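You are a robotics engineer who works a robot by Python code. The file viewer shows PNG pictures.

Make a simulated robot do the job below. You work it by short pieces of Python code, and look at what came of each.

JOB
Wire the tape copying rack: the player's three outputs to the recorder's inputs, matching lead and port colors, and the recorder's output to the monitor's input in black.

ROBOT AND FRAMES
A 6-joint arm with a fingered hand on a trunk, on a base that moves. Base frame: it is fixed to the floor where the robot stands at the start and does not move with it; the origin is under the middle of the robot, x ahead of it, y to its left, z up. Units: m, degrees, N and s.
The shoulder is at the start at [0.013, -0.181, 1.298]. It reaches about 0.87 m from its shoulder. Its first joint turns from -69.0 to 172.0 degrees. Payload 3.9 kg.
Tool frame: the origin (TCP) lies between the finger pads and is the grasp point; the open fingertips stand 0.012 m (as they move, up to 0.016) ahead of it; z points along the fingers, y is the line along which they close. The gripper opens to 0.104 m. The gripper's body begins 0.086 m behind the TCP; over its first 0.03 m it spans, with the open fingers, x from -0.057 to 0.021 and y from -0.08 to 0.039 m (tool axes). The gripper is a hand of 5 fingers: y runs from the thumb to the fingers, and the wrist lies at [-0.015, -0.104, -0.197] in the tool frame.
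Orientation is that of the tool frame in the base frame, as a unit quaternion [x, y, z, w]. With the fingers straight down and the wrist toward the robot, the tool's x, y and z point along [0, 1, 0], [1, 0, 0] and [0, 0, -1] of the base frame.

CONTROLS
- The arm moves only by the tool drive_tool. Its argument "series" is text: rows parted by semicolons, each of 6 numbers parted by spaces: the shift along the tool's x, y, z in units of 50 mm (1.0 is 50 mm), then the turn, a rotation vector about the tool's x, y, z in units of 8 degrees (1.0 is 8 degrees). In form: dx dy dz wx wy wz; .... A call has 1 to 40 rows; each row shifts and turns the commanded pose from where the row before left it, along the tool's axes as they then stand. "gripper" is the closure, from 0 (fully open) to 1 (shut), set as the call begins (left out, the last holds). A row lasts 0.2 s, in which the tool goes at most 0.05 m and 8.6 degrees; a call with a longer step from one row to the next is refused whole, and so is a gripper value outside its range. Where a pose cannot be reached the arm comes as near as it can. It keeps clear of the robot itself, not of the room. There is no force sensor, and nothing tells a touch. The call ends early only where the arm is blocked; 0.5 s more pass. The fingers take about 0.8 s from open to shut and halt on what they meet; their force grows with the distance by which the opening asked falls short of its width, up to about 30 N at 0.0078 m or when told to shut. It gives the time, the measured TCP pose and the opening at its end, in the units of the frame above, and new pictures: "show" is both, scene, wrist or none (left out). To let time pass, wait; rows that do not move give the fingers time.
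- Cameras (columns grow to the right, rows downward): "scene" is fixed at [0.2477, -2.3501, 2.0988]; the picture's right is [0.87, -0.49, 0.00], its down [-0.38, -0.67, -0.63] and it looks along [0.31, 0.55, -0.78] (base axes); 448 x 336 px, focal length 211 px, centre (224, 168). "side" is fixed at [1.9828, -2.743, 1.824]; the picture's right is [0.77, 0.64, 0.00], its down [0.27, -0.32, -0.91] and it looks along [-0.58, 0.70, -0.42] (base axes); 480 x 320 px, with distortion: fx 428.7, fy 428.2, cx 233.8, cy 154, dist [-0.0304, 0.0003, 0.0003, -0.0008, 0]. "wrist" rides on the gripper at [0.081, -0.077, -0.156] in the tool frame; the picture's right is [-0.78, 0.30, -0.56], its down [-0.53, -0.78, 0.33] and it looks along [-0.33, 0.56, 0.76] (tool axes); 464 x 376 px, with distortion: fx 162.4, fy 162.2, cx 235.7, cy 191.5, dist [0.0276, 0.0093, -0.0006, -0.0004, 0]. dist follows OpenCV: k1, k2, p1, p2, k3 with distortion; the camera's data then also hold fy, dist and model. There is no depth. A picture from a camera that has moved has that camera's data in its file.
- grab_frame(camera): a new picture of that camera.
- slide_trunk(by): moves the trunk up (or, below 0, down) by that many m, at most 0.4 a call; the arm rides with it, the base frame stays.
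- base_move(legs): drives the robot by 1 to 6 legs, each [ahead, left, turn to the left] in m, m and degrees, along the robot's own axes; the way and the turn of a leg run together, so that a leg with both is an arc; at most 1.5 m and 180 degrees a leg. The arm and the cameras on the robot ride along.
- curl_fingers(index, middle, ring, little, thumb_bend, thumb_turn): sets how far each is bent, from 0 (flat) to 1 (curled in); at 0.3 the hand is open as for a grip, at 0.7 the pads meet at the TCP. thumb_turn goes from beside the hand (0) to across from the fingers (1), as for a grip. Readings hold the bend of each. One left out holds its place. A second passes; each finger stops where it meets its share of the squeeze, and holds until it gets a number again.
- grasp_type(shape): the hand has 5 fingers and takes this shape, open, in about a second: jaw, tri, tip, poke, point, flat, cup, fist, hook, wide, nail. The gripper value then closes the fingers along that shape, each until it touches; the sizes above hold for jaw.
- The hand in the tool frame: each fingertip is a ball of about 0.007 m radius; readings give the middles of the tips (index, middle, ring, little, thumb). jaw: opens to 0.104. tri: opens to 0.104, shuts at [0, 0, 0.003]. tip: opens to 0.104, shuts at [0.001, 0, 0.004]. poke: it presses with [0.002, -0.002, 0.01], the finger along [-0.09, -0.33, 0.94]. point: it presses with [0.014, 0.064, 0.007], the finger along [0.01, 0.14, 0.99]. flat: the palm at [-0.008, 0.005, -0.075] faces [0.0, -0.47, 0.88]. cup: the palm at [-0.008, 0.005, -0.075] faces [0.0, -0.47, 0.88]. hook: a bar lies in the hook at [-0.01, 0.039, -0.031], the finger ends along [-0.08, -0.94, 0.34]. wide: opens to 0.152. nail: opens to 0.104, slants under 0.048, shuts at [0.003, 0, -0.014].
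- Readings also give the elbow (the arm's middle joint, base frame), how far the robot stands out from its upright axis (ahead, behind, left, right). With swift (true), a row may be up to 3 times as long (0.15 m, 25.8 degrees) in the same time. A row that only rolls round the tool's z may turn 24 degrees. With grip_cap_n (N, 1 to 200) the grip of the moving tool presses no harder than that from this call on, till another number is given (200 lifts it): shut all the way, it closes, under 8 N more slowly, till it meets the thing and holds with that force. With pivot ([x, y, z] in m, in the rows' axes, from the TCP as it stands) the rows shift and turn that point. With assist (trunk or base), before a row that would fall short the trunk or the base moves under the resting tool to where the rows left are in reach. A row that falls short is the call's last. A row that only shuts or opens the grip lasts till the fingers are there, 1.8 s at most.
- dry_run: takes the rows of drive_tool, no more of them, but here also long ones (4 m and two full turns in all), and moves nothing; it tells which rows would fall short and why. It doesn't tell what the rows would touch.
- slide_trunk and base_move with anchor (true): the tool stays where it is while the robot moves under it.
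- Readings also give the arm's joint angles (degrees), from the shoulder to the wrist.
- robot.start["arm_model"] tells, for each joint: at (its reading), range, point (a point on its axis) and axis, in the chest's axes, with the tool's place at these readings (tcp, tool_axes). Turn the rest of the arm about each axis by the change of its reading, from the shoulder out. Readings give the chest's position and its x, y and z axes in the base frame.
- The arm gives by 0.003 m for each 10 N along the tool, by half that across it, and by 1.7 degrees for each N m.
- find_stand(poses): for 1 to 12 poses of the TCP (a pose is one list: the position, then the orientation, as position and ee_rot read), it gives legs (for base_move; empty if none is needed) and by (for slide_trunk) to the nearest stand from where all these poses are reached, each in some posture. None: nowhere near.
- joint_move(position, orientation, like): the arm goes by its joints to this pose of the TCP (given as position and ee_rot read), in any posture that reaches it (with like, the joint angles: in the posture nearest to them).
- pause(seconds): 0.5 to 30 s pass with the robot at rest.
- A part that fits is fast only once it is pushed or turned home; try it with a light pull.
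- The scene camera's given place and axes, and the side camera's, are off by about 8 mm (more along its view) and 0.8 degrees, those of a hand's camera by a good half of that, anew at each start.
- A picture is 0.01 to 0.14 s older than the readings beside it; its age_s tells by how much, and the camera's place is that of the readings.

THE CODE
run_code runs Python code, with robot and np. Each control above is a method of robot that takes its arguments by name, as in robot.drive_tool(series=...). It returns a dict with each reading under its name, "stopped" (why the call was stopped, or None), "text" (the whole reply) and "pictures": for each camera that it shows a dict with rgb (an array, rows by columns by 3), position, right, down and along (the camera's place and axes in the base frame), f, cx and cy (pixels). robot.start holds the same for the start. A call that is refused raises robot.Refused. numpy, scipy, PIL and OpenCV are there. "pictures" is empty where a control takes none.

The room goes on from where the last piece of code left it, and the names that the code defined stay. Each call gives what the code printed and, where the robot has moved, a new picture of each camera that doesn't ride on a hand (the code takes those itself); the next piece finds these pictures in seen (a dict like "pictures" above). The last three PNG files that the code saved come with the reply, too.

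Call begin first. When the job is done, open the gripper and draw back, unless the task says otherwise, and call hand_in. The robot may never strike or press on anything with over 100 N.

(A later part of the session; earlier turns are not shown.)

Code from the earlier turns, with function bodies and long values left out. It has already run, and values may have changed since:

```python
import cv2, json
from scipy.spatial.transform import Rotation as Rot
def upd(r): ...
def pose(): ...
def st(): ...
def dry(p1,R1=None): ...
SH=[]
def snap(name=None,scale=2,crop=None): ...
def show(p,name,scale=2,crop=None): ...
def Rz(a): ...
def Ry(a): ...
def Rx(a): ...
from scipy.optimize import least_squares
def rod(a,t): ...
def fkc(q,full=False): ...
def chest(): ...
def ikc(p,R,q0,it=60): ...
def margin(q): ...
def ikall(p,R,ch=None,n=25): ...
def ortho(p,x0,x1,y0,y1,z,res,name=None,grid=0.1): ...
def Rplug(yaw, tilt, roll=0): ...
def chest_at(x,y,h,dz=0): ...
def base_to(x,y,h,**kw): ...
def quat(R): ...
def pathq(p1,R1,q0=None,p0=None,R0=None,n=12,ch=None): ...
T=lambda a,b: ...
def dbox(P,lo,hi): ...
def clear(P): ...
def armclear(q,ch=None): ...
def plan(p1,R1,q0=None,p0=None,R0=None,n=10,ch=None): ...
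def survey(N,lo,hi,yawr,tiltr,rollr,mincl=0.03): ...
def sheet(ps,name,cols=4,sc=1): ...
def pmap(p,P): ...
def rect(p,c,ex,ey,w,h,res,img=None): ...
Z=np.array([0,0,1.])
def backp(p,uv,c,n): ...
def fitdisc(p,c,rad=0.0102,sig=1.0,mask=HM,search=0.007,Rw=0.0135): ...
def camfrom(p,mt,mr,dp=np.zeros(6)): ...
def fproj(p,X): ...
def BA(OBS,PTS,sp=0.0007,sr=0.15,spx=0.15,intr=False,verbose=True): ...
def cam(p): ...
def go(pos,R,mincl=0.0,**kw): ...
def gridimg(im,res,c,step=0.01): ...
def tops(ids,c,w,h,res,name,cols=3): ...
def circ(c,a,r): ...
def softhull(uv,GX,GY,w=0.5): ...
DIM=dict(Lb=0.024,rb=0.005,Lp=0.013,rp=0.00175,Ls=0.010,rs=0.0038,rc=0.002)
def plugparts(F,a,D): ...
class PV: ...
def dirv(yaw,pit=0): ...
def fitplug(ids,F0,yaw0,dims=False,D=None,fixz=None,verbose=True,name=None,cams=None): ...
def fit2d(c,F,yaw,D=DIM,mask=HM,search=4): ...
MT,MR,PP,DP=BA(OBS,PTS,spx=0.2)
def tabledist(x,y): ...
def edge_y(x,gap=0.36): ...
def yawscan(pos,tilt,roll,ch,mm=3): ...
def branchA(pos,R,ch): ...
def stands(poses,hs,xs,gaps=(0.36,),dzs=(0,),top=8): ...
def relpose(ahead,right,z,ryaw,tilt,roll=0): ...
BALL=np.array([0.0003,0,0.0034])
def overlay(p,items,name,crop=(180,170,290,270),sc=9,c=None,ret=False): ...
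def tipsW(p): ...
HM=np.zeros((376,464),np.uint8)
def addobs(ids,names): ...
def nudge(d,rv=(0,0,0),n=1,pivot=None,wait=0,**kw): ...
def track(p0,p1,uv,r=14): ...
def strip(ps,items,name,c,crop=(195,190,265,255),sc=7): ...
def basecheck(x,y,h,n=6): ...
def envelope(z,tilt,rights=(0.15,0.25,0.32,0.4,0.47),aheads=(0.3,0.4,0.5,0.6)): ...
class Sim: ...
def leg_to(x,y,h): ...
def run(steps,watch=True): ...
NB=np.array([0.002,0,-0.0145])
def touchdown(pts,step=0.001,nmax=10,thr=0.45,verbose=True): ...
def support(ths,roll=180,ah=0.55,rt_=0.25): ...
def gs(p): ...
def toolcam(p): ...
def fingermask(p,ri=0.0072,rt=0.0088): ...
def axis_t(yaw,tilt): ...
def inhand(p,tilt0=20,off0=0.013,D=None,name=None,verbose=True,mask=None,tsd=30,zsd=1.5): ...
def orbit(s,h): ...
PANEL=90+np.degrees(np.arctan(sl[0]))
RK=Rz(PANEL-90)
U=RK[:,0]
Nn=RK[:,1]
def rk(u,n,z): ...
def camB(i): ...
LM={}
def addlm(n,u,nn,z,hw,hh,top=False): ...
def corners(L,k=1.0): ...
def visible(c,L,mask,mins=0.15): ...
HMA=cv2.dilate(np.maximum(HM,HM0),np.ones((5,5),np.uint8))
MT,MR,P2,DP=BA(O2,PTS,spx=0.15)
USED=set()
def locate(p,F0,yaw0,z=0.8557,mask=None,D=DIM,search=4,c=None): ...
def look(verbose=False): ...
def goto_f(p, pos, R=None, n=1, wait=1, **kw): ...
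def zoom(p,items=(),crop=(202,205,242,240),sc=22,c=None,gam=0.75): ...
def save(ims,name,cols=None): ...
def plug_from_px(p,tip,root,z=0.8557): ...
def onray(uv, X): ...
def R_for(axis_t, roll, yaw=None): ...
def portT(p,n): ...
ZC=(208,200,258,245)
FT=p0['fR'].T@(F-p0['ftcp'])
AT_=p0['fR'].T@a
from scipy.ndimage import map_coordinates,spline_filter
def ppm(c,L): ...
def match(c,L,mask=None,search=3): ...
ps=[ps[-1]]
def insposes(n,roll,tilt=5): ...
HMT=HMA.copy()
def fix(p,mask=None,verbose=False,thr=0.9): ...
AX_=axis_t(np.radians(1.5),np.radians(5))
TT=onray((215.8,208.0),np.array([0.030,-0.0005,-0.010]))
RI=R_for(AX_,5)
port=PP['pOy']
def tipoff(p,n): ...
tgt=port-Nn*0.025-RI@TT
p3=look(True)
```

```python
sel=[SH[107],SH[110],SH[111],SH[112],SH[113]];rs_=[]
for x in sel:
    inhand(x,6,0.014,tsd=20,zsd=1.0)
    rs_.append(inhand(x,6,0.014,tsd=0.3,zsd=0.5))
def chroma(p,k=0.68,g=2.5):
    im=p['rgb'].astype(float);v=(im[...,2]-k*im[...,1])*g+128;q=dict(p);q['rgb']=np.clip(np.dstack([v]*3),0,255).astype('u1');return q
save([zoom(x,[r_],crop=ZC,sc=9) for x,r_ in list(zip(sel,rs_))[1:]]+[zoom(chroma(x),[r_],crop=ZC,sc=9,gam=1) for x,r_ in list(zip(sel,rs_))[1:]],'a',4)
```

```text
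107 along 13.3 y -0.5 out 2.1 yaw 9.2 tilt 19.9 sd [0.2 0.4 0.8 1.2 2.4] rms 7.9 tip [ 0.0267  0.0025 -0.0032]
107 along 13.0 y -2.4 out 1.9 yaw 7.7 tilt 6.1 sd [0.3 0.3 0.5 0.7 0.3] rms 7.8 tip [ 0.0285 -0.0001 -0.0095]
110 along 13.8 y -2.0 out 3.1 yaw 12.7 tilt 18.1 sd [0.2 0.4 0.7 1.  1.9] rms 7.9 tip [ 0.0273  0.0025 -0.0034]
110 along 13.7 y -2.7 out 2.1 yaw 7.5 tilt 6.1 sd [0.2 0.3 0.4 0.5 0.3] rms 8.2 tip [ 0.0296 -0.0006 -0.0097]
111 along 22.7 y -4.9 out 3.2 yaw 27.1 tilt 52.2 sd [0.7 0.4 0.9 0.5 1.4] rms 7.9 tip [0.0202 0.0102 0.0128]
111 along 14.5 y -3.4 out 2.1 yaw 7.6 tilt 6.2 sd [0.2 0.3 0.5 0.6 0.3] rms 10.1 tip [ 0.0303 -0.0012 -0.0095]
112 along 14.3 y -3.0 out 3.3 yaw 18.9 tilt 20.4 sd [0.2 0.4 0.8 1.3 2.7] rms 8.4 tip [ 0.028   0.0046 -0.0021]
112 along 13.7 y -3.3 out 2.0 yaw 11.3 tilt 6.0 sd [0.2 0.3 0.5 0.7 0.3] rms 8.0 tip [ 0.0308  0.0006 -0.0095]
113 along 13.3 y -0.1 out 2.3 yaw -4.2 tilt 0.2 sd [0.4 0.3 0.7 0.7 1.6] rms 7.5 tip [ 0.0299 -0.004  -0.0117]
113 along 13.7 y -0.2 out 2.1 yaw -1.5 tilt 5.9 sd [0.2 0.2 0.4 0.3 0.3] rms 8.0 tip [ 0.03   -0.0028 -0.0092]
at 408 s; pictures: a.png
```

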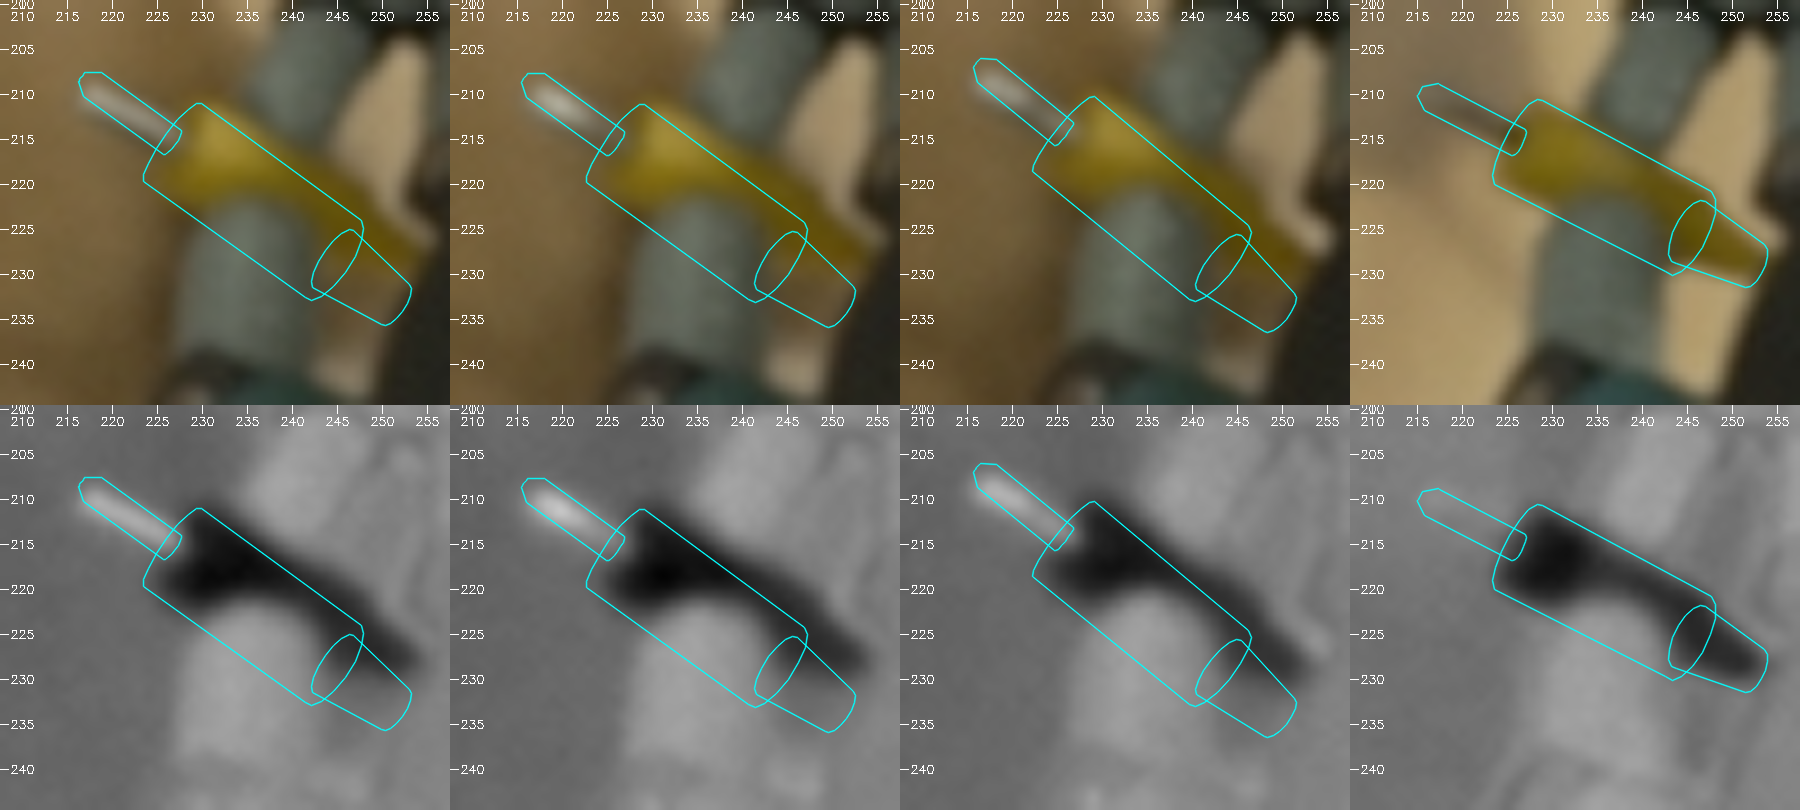

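```python
Fh,AX_=rs_[-1];TT=Fh+AX_*DIM['Lp'];TT=onray(fproj(toolcam(p3),TT)[0],TT+[0,0,-0.0005]);print(TT)
RI=R_for(AX_,5)
def servo(n,depth,off=(0,0),tol=0.35,it=3,rot=True):
    p=SH[-1] if 'ftcp' in SH[-1] else look()
    for k in range(it):
        goal=PP[n]+Nn*depth+U*off[0]+Z*off[1]
        userot=rot and np.degrees(Rot.from_matrix(RI@p['fR'].T).magnitude())>0.6
        Rg=RI if userot else p['fR']
        goto_f(p,goal-Rg@TT,Rg if userot else None,n=2);p=look()
        e=tipoff(p,n)-1e3*np.array([off[0],depth,off[1]]);print('  servo',p['id'],p['nfix'],tipoff(p,n))
        if max(abs(e[0]),abs(e[2]))<tol and abs(e[1])<1: break
    return p
def rearshift(pa,pb):
    # image shift of the plug's rear and of the two fingers, in px
    a_,b_=chroma(pa),chroma(pb)
    return np.round(track(a_,b_,[[247,225]],6)[0],1),np.round(track(pa,pb,[[243,201],[231,239]],5).ravel(),1)
pa=servo('pOy',-0.012);pb=servo('pOy',-0.003);ps=[pa,pb]
for k in range(5):
    nudge(Nn*0.002,n=2,wait=1);x=look();ps.append(x);print(k,x['nfix'],'cmd',-3+2*(k+1),tipoff(x,'pOy'),rearshift(pb,x),gs(x)[0])
    if tipoff(x,'pOy')[1]<-3+2*(k+1)-2: break
save([zoom(x,[(TT-AX_*0.0135,AX_)],crop=(208,190,258,245),sc=9) for x in ps],'a',4)
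```

```text
[ 0.0301 -0.003  -0.0096]
  servo 114 8 [  0.5 -12.5  -0.6]
  servo 115 8 [ -0.2 -11.7   0.4]
  servo 116 8 [ -0.4 -12.2   0.2]
  servo 117 8 [-0.7 -2.9 -0.5]
  servo 118 8 [ 0.5 -2.9  0.5]
  servo 119 8 [ 0.2 -3.4  0.3]
0 8 cmd -1 [-0.  -1.3 -0.1] (array([0.1, 0.1], dtype=float32), array([ 0. , -0. ,  0. , -0.1], dtype=float32)) gap 20.4
1 8 cmd 1 [-0.   1.1 -0.3] (array([0.1, 0.1], dtype=float32), array([ 0.1,  0.1,  0.5, -0.1], dtype=float32)) gap 20.4
2 8 cmd 3 [-0.4  2.7 -0.2] (array([0.2, 0.1], dtype=float32), array([-0.4, -0.2,  0.3, -0.3], dtype=float32)) gap 20.4
3 7 cmd 5 [-0.1  4.1 -0.2] (array([ 0.3, -0.4], dtype=float32), array([-1.7, -0.7,  0.7, -0.6], dtype=float32)) gap 19.6
4 8 cmd 7 [-0.1  5.5 -0.6] (array([ 0.6, -0. ], dtype=float32), array([-0.2,  0.2,  0.6, -0.3], dtype=float32)) gap 19.6
at 423 s; pictures: scene, side, a.png
```

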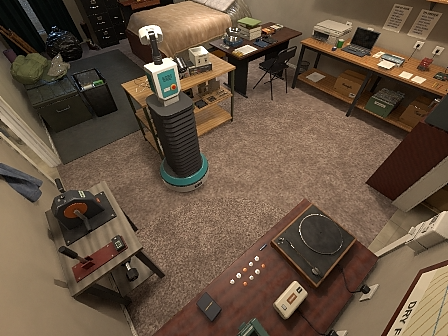

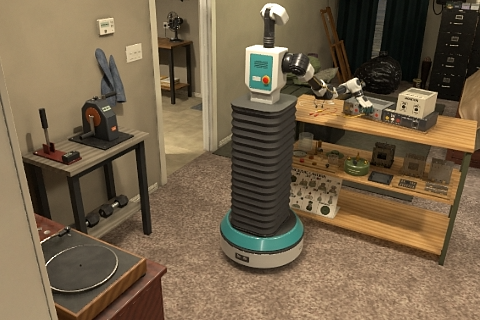

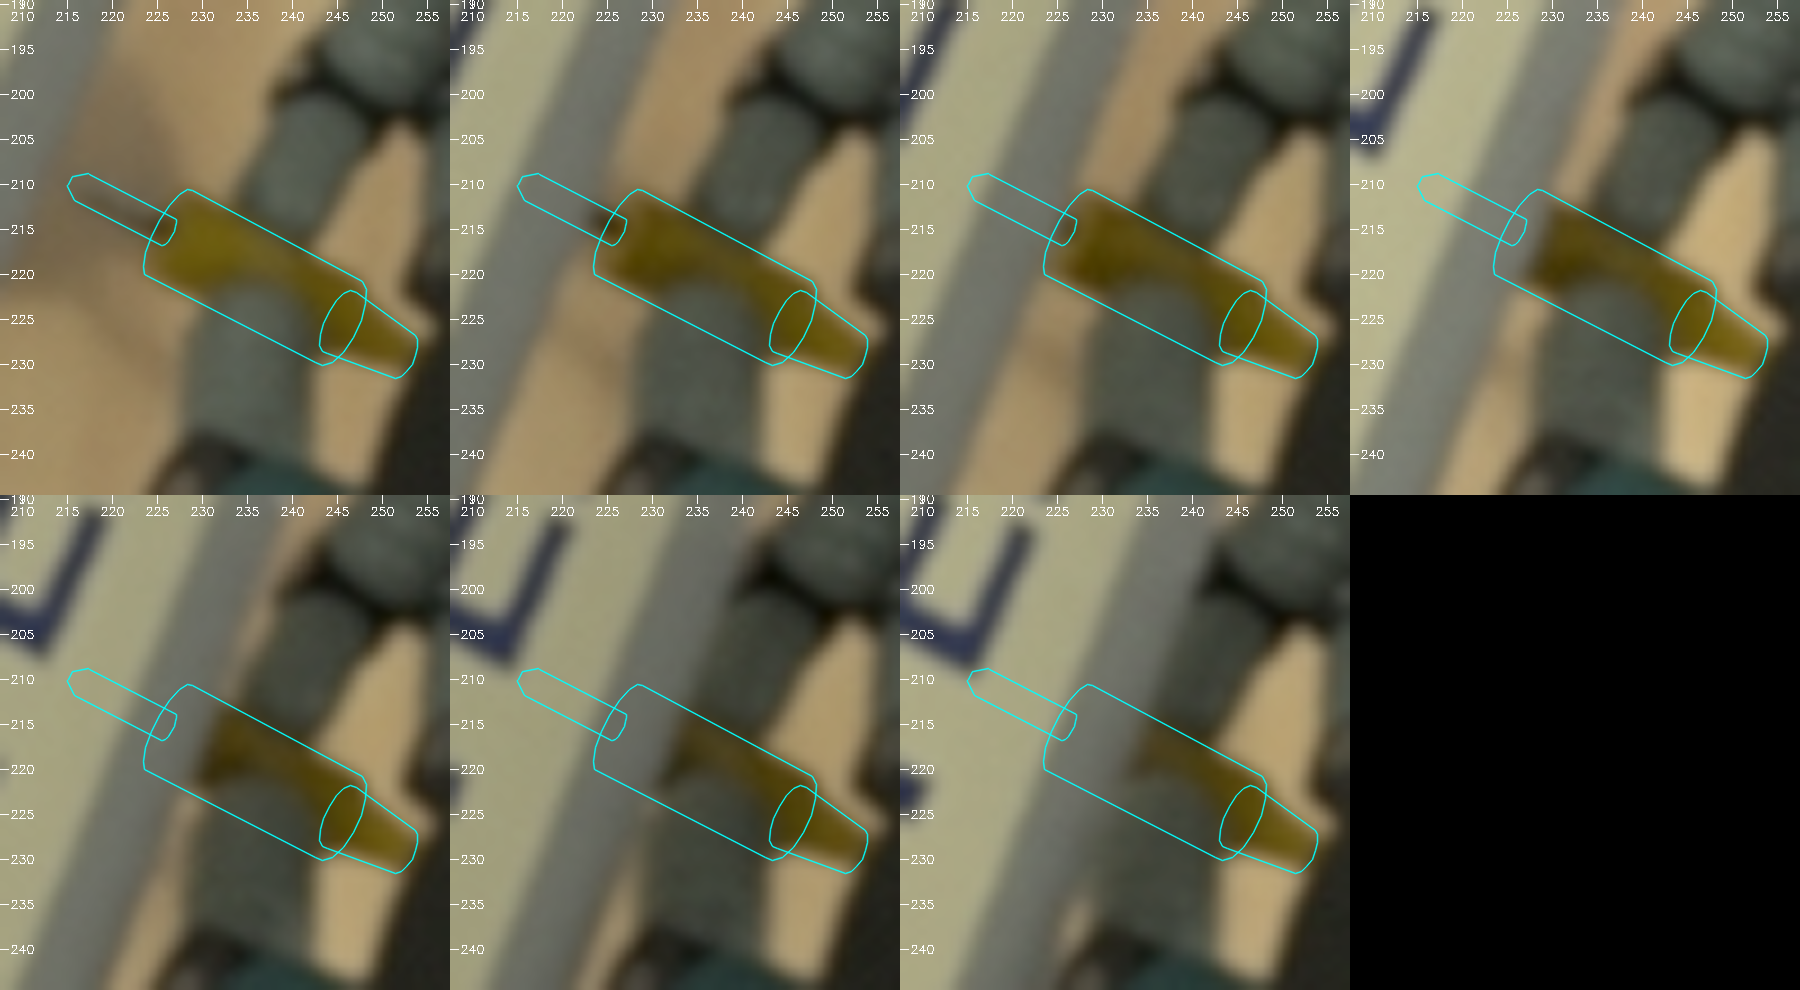

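```python
cmd=6.6;ps=[]
for k in range(6):
    nudge(Nn*0.002,n=2,wait=1);cmd+=2;x=look();ps.append(x);e=tipoff(x,'pOy');print(k,x['nfix'],'cmd',round(cmd,1),e,rearshift(pb,x)[0],gs(x),np.round(Rot.from_matrix(x['fR']@RI.T).as_rotvec(degrees=True)@RK,1))
    if e[1]<cmd-4.5: break
save([zoom(x,[(TT-AX_*0.0135,AX_)],crop=(218,190,268,245),sc=9) for x in ps],'a',3)
```

```text
0 7 cmd 8.6 [-0.2  7.6 -0.3] [ 0.6 -0.1] ('gap 19.6', [0.0036, 0.0077, -0.0138], [0.0023, -0.0117, -0.0159]) [-0.  -0.4  0.2]
1 6 cmd 10.6 [-0.1  8.5  0.2] [ 0.6 -0.2] ('gap 19.6', [0.0036, 0.0077, -0.0138], [0.0023, -0.0117, -0.0159]) [0.1 0.1 0.1]
2 7 cmd 12.6 [ 0.1  9.4 -0.1] [ 0.9 -0.3] ('gap 19.3', [0.0036, 0.0077, -0.0138], [0.0012, -0.0113, -0.0158]) [0.1 0.1 0.1]
3 6 cmd 14.6 [ 0.2 10.   0.3] [ 1.  -0.2] ('gap 19.3', [0.0036, 0.0077, -0.0138], [0.0012, -0.0113, -0.0158]) [-0.1  0.1  0.1]
at 428 s; pictures: scene, side, a.png
```

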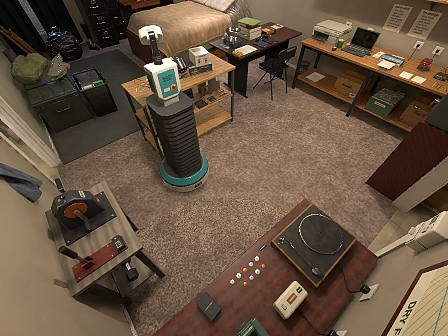

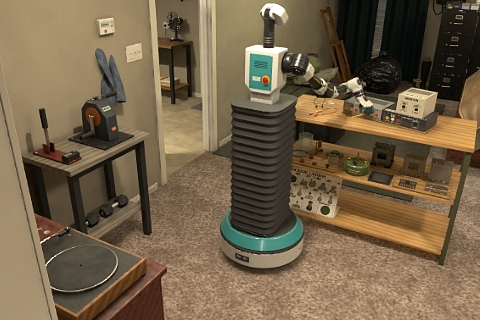

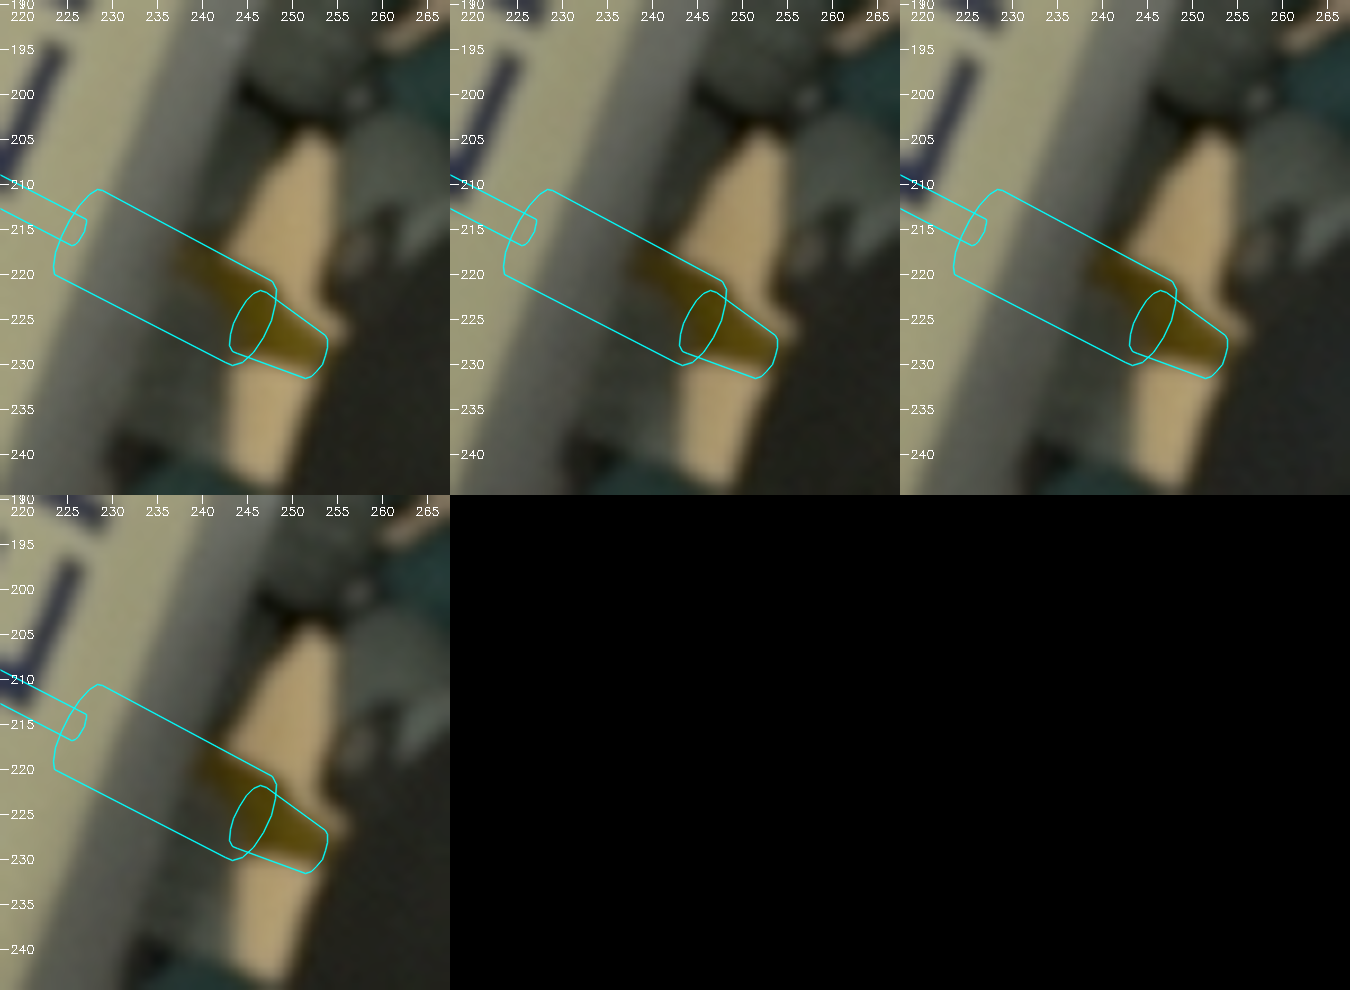

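```python
for x in SH[-10:]: print(x['id'],np.round((x['ftcp']-x['tcp'])@RK*1e3,1),np.round((x['tcp']+x['R']@TT-PP['pOy'])@RK*1e3,1))
nudge(-Nn*0.002,wait=1);x=look();print(tipoff(x,'pOy'))
for d in [Z,-2*Z,Z+U,-2*U,U]:
    nudge(d*0.0012,n=2,wait=1);x=look();print(d,tipoff(x,'pOy'),rearshift(pb,x)[0])
```

```text
119 [-0.2 -0.5 -0.3] [ 0.3 -2.9  0.6]
120 [-0.8  1.6  0. ] [ 0.7 -3.  -0.1]
121 [ 0.3 -0.5 -0.1] [-0.4  1.6 -0.2]
122 [-0.2  0.1 -0.5] [-0.2  2.6  0.4]
123 [-0.9  0.8  0.4] [ 0.7  3.3 -0.5]
124 [0.2 0.7 0.3] [-0.3  4.7 -0.8]
125 [-0.4  0.6  1.5] [ 0.2  7.1 -1.8]
126 [-1.4 -0.2  0.5] [ 1.2  8.7 -0.3]
127 [-0.5  1.   0. ] [ 0.6  8.5 -0.2]
128 [0.5 0.4 0.1] [-0.3  9.5  0.2]
[0.2 9.9 0.1]
[0. 0. 1.] [ 0.2 10.   0.3] [ 0.9 -0.2]
[-0. -0. -2.] [ 0.  10.   0.1] [ 0.9 -0. ]
[ 0.9981 -0.0622  1.    ] [0.2 9.9 0.1] [0.6 0.1]
[-1.9961  0.1243  0.    ] [-1.   9.7  0.4] [0.2 0.4]
[ 0.9981 -0.0622 -0.    ] [-1.   9.8  0.4] [0.1 0.3]
at 435 s; pictures: scene, side
```

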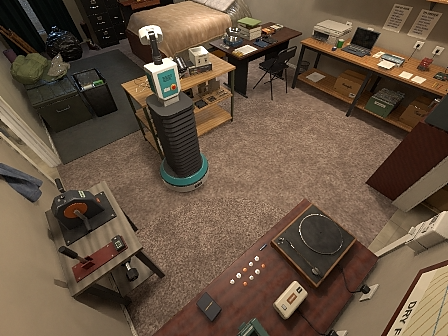

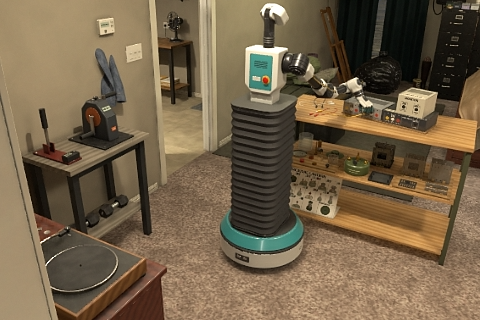

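```python
nudge(-Nn*0.0025,wait=1);x=look();print(tipoff(x,'pOy'))
upd(robot.drive_tool(series='0 0 0 0 0 0;0 0 0 0 0 0',gripper=0.8));x=look();print(tipoff(x,'pOy'),gs(x))
nudge(Z*0.022-Nn*0.004,n=3)
USED.add('pOy')
def view(n,back=0.075,up=0.03,side=0.0,tilt=35,roll=20,dyaw=0):
    R=Rplug(PANEL+dyaw,tilt,roll);r=go(PP[n]-Nn*back+Z*up+U*side-R@NB,R,-0.02)
    return look(True) if r is not None else None
p=view('pOy',0.045,0.035,0.0,28,15);q=view('pOy',0.08,0.02,0.02,35,45)
def portzoom(p,n,gap=0.0,w=70,sc=11,D=DIM):
    u=np.round(fproj(p['fix'],PP[n]-Nn*0.012)[0]).astype(int);u=np.clip(u,w//2,[464-w//2,376-w//2])
    return zoom(p,[(PP[n]-Nn*gap,Nn,dict(D,Lp=0.0016)),PP[n]],crop=(u[0]-w//2,u[1]-w//2,u[0]+w//2,u[1]+w//2),sc=sc,c=p['fix'])
save([portzoom(x,'pOy') for x in (p,q) if x is not None],'a');show(SH[-1],'b')
```

```text
[-1.   9.4  0.4]
[-0.7 10.5  0.2] ('gap 37.3', [0.0034, 0.0179, -0.0137], [0.003, -0.0194, -0.0144])
fix 137 12 dp [-0.4  0.1  0.4] [ 0.03  0.12 -0.09] med px 0.23
fix 138 17 dp [0.1 0.2 1.1] [0.   0.   0.15] med px 0.08
at 444 s; pictures: scene, side, a.png, b.png
```

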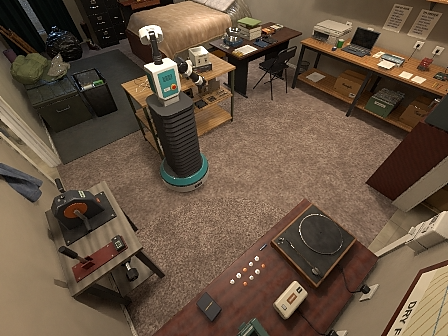

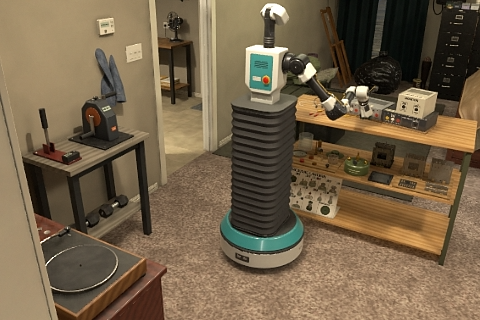

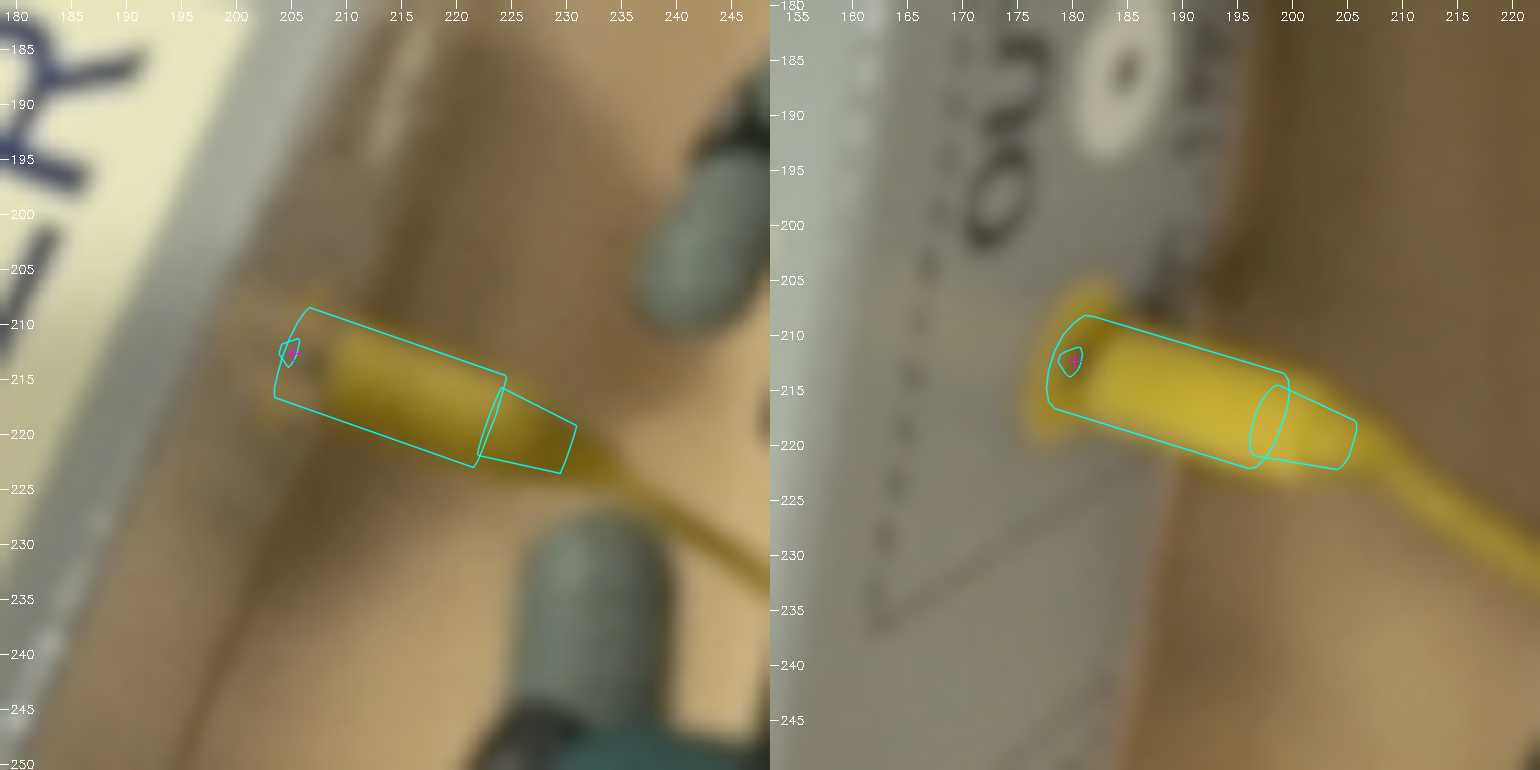

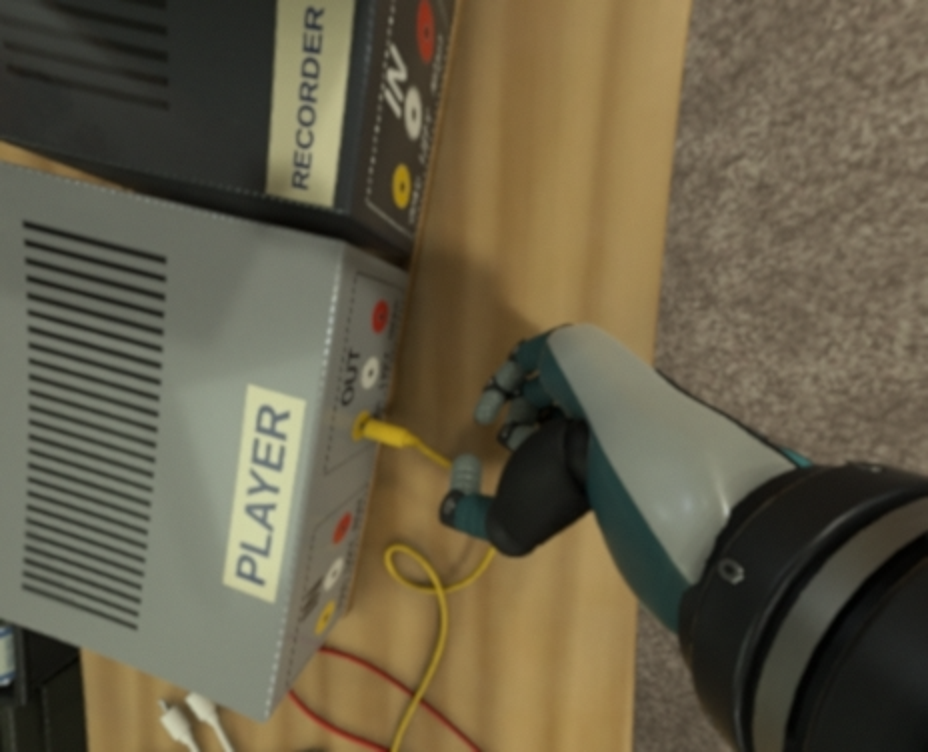

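```python
def gapfit(p,n,g0=0.003,mask=None,D=DIM,verbose=True):
    # distance of the barrel's face from the panel, from the outline of the barrel's rear and sides
    c=p['fix'];best=[]
    v=PV(c,PP[n]-Nn*g0,Nn,dict(D,Lp=0.004),fingermask(p) if mask is None else mask,pad=5)
    gs_=np.arange(-0.002,0.0095,0.0005)
    e=[np.sqrt(np.mean(v.res(PP[n]-Nn*g,Nn,dict(D,Lp=max(g,0.0016)))**2)) for g in gs_]
    k=int(np.argmin(e))
    if verbose: print('gap fit %.1f mm, rms %.1f (range %.1f)'%(gs_[k]*1e3,e[k],max(e)))
    return gs_[k]
gapfit(p,'pOy');gapfit(q,'pOy')
upd(robot.grasp_type(shape='tip'));upd(robot.drive_tool(series='0 0 0 0 0 0',gripper=0.78,grip_cap_n=30))
RP=Rplug(PANEL,40,10);G=PP['pOy']-Nn*(0.004+0.017)
go(G+Z*0.03-Nn*0.01-RP@BALL,RP,-0.03);x=look(True)
dn=RP@np.array([-np.sin(np.radians(40)),0,np.cos(np.radians(40))]);print(dn)
goto_f(x,G+dn*0.001-RP@BALL,RP,n=5);x=look(True);print((x['ftcp']+x['fR']@BALL-G)@RK*1e3,gs(x))
save([portzoom(x,'pOy',0.004)],'a')
```

```text
gap fit 3.5 mm, rms 10.1 (range 11.7)
gap fit 5.5 mm, rms 9.5 (range 11.5)
fix 139 21 dp [-0.1 -0.1 -0.4] [ 0.13 -0.   -0.18] med px 0.16
[-0.1733  0.0108 -0.9848]
fix 140 18 dp [-1.   1.6  0.5] [ 0.13 -0.13 -0.06] med px 0.14
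[-0.0996 -0.0035 -1.351 ] ('gap 38.1', [0.0002, 0.0174, 0.0041], [0.0, -0.0207, 0.0032])
at 451 s; pictures: scene, side, a.png
```

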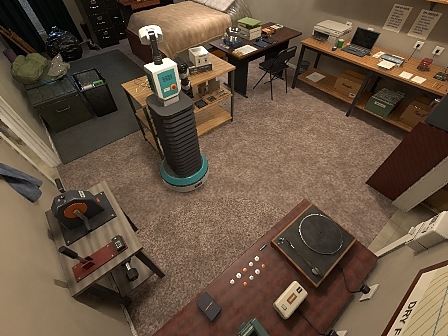

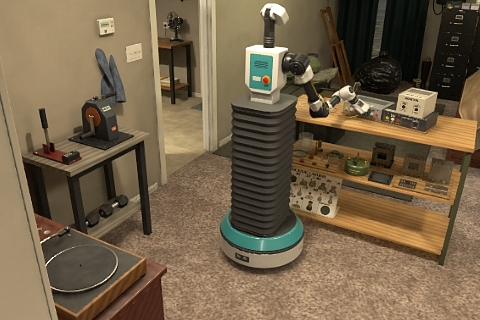

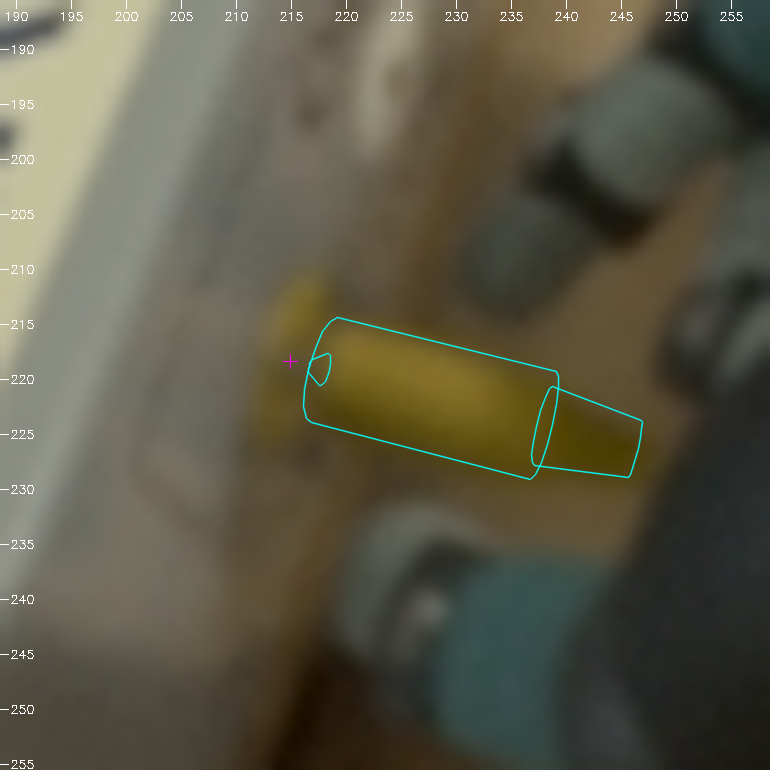

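```python
upd(robot.drive_tool(series='0 0 0 0 0 0',gripper=1.0,grip_cap_n=25));x=look();ps=[x];b0=x['ftcp']+x['fR']@BALL;print((b0-G)@RK*1e3,gs(x))
cmd=0
for k in range(5):
    nudge(Nn*0.002,n=2,wait=0);cmd+=2;x=snap();fix(x);ps.append(x);e=(x['ftcp']+x['fR']@BALL-b0)@RK*1e3;print(cmd,np.round(e,1),gs(x))
    if e[1]<cmd-4: break
save([portzoom(x,'pOy',0.004,w=50,sc=12) for x in ps],'a',3)
```

```text
[ 0.2305  0.0398 -1.7064] ('gap 20.7', [0.0008, 0.0089, 0.004], [0.0001, -0.0117, 0.0022])
2 [0.7 2.3 0.7] ('gap 20.7', [0.0029, 0.0084, 0.0035], [-0.0017, -0.0117, 0.0023])
4 [-0.3  2.1  0.6] ('gap 21.9', [0.002, 0.0093, 0.0042], [-0.0017, -0.0122, 0.0027])
6 [-0.2  2.8  0.3] ('gap 20.3', [0.0009, 0.0094, 0.0039], [-0.0017, -0.0106, 0.0019])
8 [0.4 3.6 1. ] ('gap 20.9', [0.0009, 0.0094, 0.0039], [-0.0019, -0.0113, 0.0026])
at 457 s; pictures: scene, side, a.png
```

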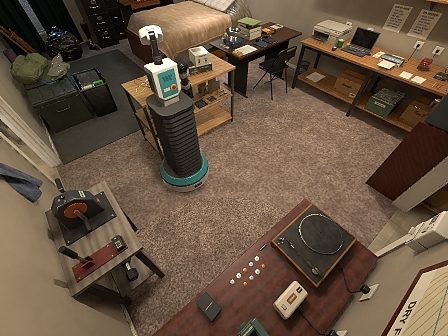

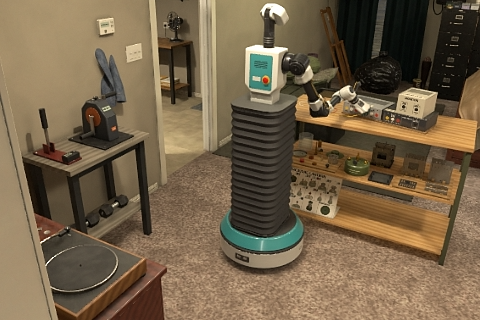

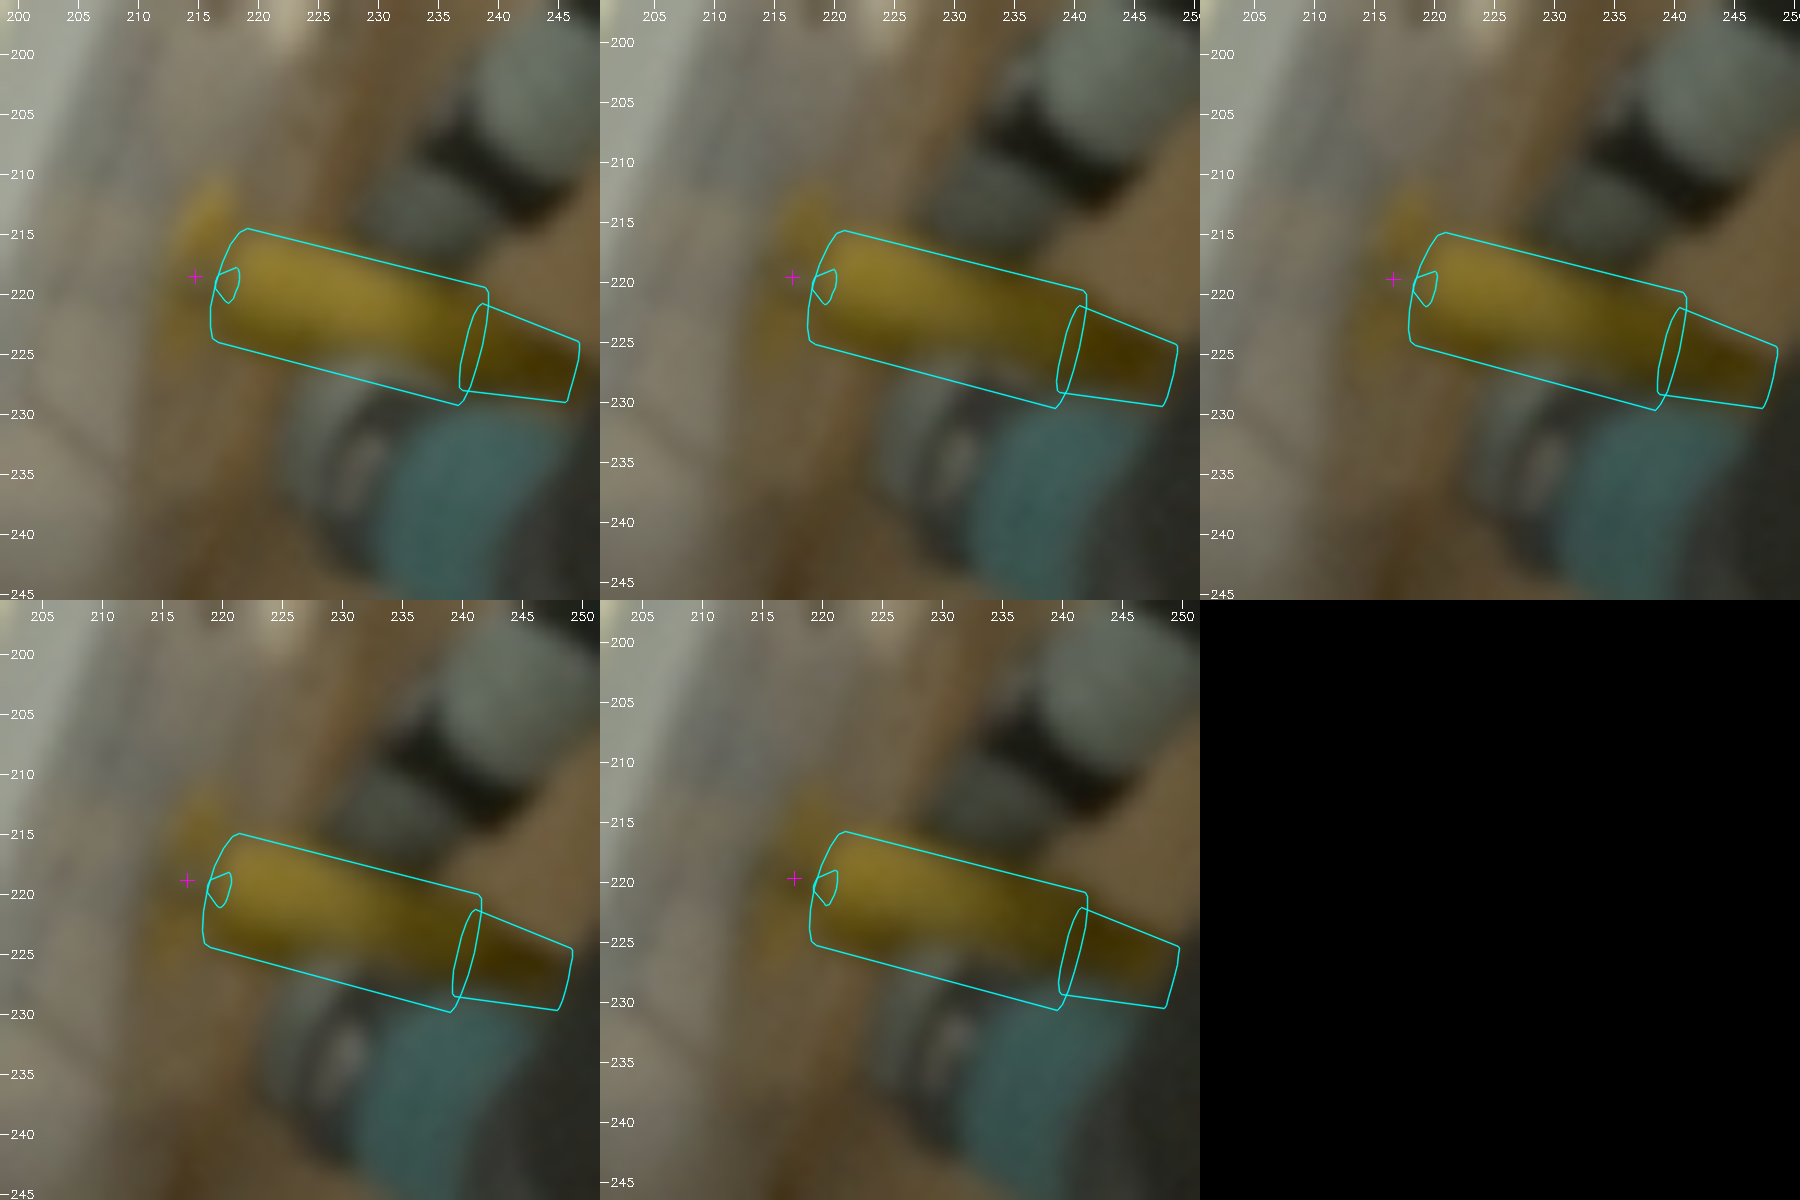

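```python
pv,qv=SH[137],SH[138]
nudge(-Nn*0.004,wait=1)
upd(robot.drive_tool(series='0 0 0 0 0 0;0 0 0 0 0 0',gripper=0.78))
nudge(Z*0.022-Nn*0.004,n=3)
p=view('pOy',0.045+0.007,0.035-0.016,0.0,28,15);q=view('pOy',0.08+0.01,0.02-0.008,0.02-0.008,35,45)
def sideview(p,n,w=0.06,h=0.03,res=0.0001,gam=0.7):
    # picture rectified on the plane through the port's axis that faces the camera
    c=p['fix'];d=np.array(c['position'])-PP[n];d-=Nn*(d@Nn);e2=np.cross(d,Nn);e2/=np.linalg.norm(e2)
    ctr=PP[n]-Nn*(w/2-0.012);im=rect(c,ctr,-Nn,e2,w,h,res).astype(float)/255;im=(np.clip(im/np.percentile(im,99),0,1)**gam*255).astype('u1')
    for mm in range(0,48,5):
        x=int((0.012+mm*1e-3)/res);cv2.line(im,(x,0),(x,14 if mm else im.shape[0]),(0,255,255),1);cv2.putText(im,str(mm),(x+2,26),0,0.45,(0,255,255));cv2.line(im,(x,im.shape[0]-40),(x,im.shape[0]),(0,255,255),1)
    v=np.array(c['position'])-PP[n];cv2.putText(im,'%s id%d %.0fdeg'%(n,p['id'],np.degrees(np.arcsin(-v@Nn/np.linalg.norm(v)))),(3,50),0,0.45,(255,255,255))
    return im
save([sideview(x,'pOy') for x in (pv,qv,p,q)],'a',2)
```

```text
fix 146 17 dp [-0.5  0.5  1.1] [ 0.13 -0.03  0.09] med px 0.23
fix 147 16 dp [ 0.2  1.1 -0. ] [ 0.1  -0.05  0.03] med px 0.06
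at 464 s; pictures: scene, side, a.png
```

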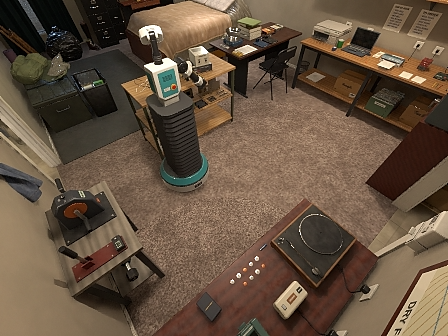

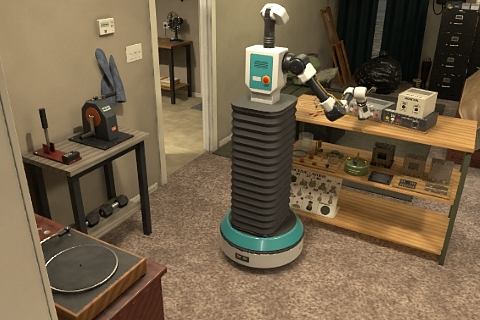

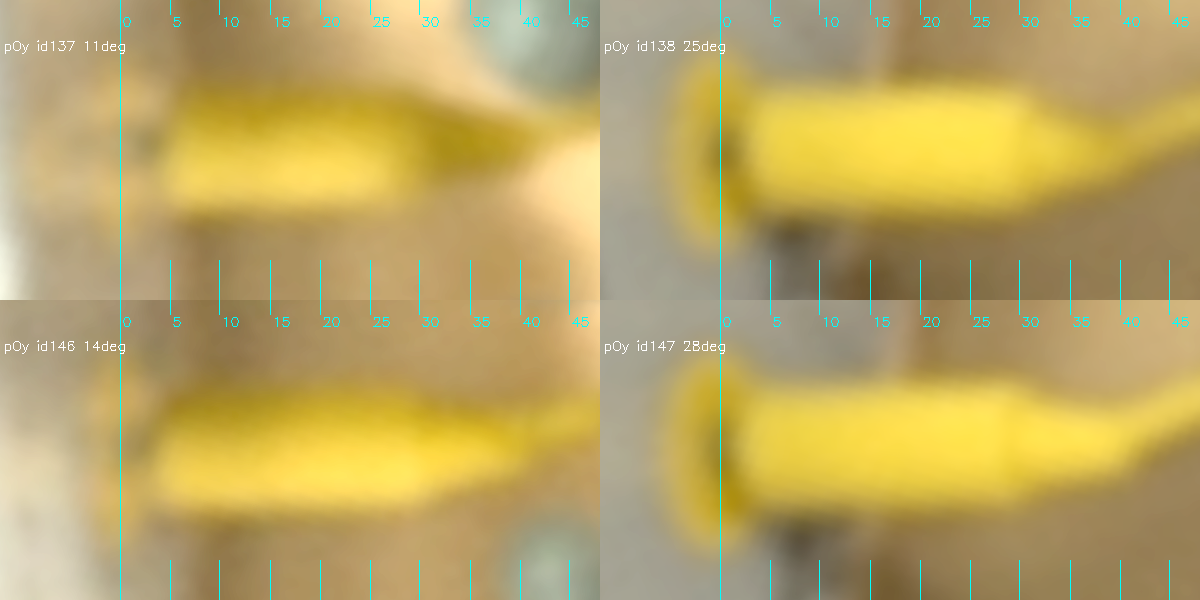

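```python
def straddle(n,dist,RP,deep=0.001):
    G=PP[n]-Nn*dist;t=np.radians(40);dn=-Z*np.cos(np.radians(0))
    dn=RP@np.array([0,0,1.]);dn-=Nn*(dn@Nn);dn/=np.linalg.norm(dn)
    go(G-dn*0.028-Nn*0.008-RP@BALL,RP,-0.03);x=look()
    goto_f(x,G+dn*deep-RP@BALL,RP,n=5);x=look()
    e=x['ftcp']+x['fR']@BALL-G-dn*deep
    if np.linalg.norm(e)>0.0009: nudge(-e,wait=1);x=look()
    print('straddle',np.round((x['ftcp']+x['fR']@BALL-G)@RK*1e3,1),gs(x));return x
x=straddle('pOy',0.020,RP)
upd(robot.drive_tool(series='0 0 0 0 0 0',gripper=1.0,grip_cap_n=4));x=look();ps=[x];b0=x['ftcp']+x['fR']@BALL;print(gs(x))
cmd=0
for k in range(3):
    nudge(-Nn*0.002,n=2,wait=0);cmd-=2;x=snap();fix(x);ps.append(x);e=(x['ftcp']+x['fR']@BALL-b0)@RK*1e3;print(cmd,np.round(e,1),gs(x))
save([sideview(x,'pOy') for x in ps],'a',2)
```

```text
straddle [ 0.1 -0.  -1.8] ('gap 38.7', [0.0001, 0.0193, 0.0032], [-0.0001, -0.0194, 0.0031])
('gap 21.1', [0.0012, 0.0092, 0.0037], [-0.0006, -0.0118, 0.0028])
-2 [-0.5 -0.7  0.1] ('gap 23.1', [0.0016, 0.0112, 0.0034], [-0.0006, -0.0118, 0.0028])
-4 [-0.9 -2.3  0. ] ('gap 23.3', [0.0016, 0.0112, 0.0034], [0.0011, -0.0121, 0.0031])
-6 [-0.5 -5.5  0.1] ('gap 23.3', [0.0016, 0.0112, 0.0034], [0.0011, -0.0121, 0.0031])
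at 474 s; pictures: scene, side, a.png
```

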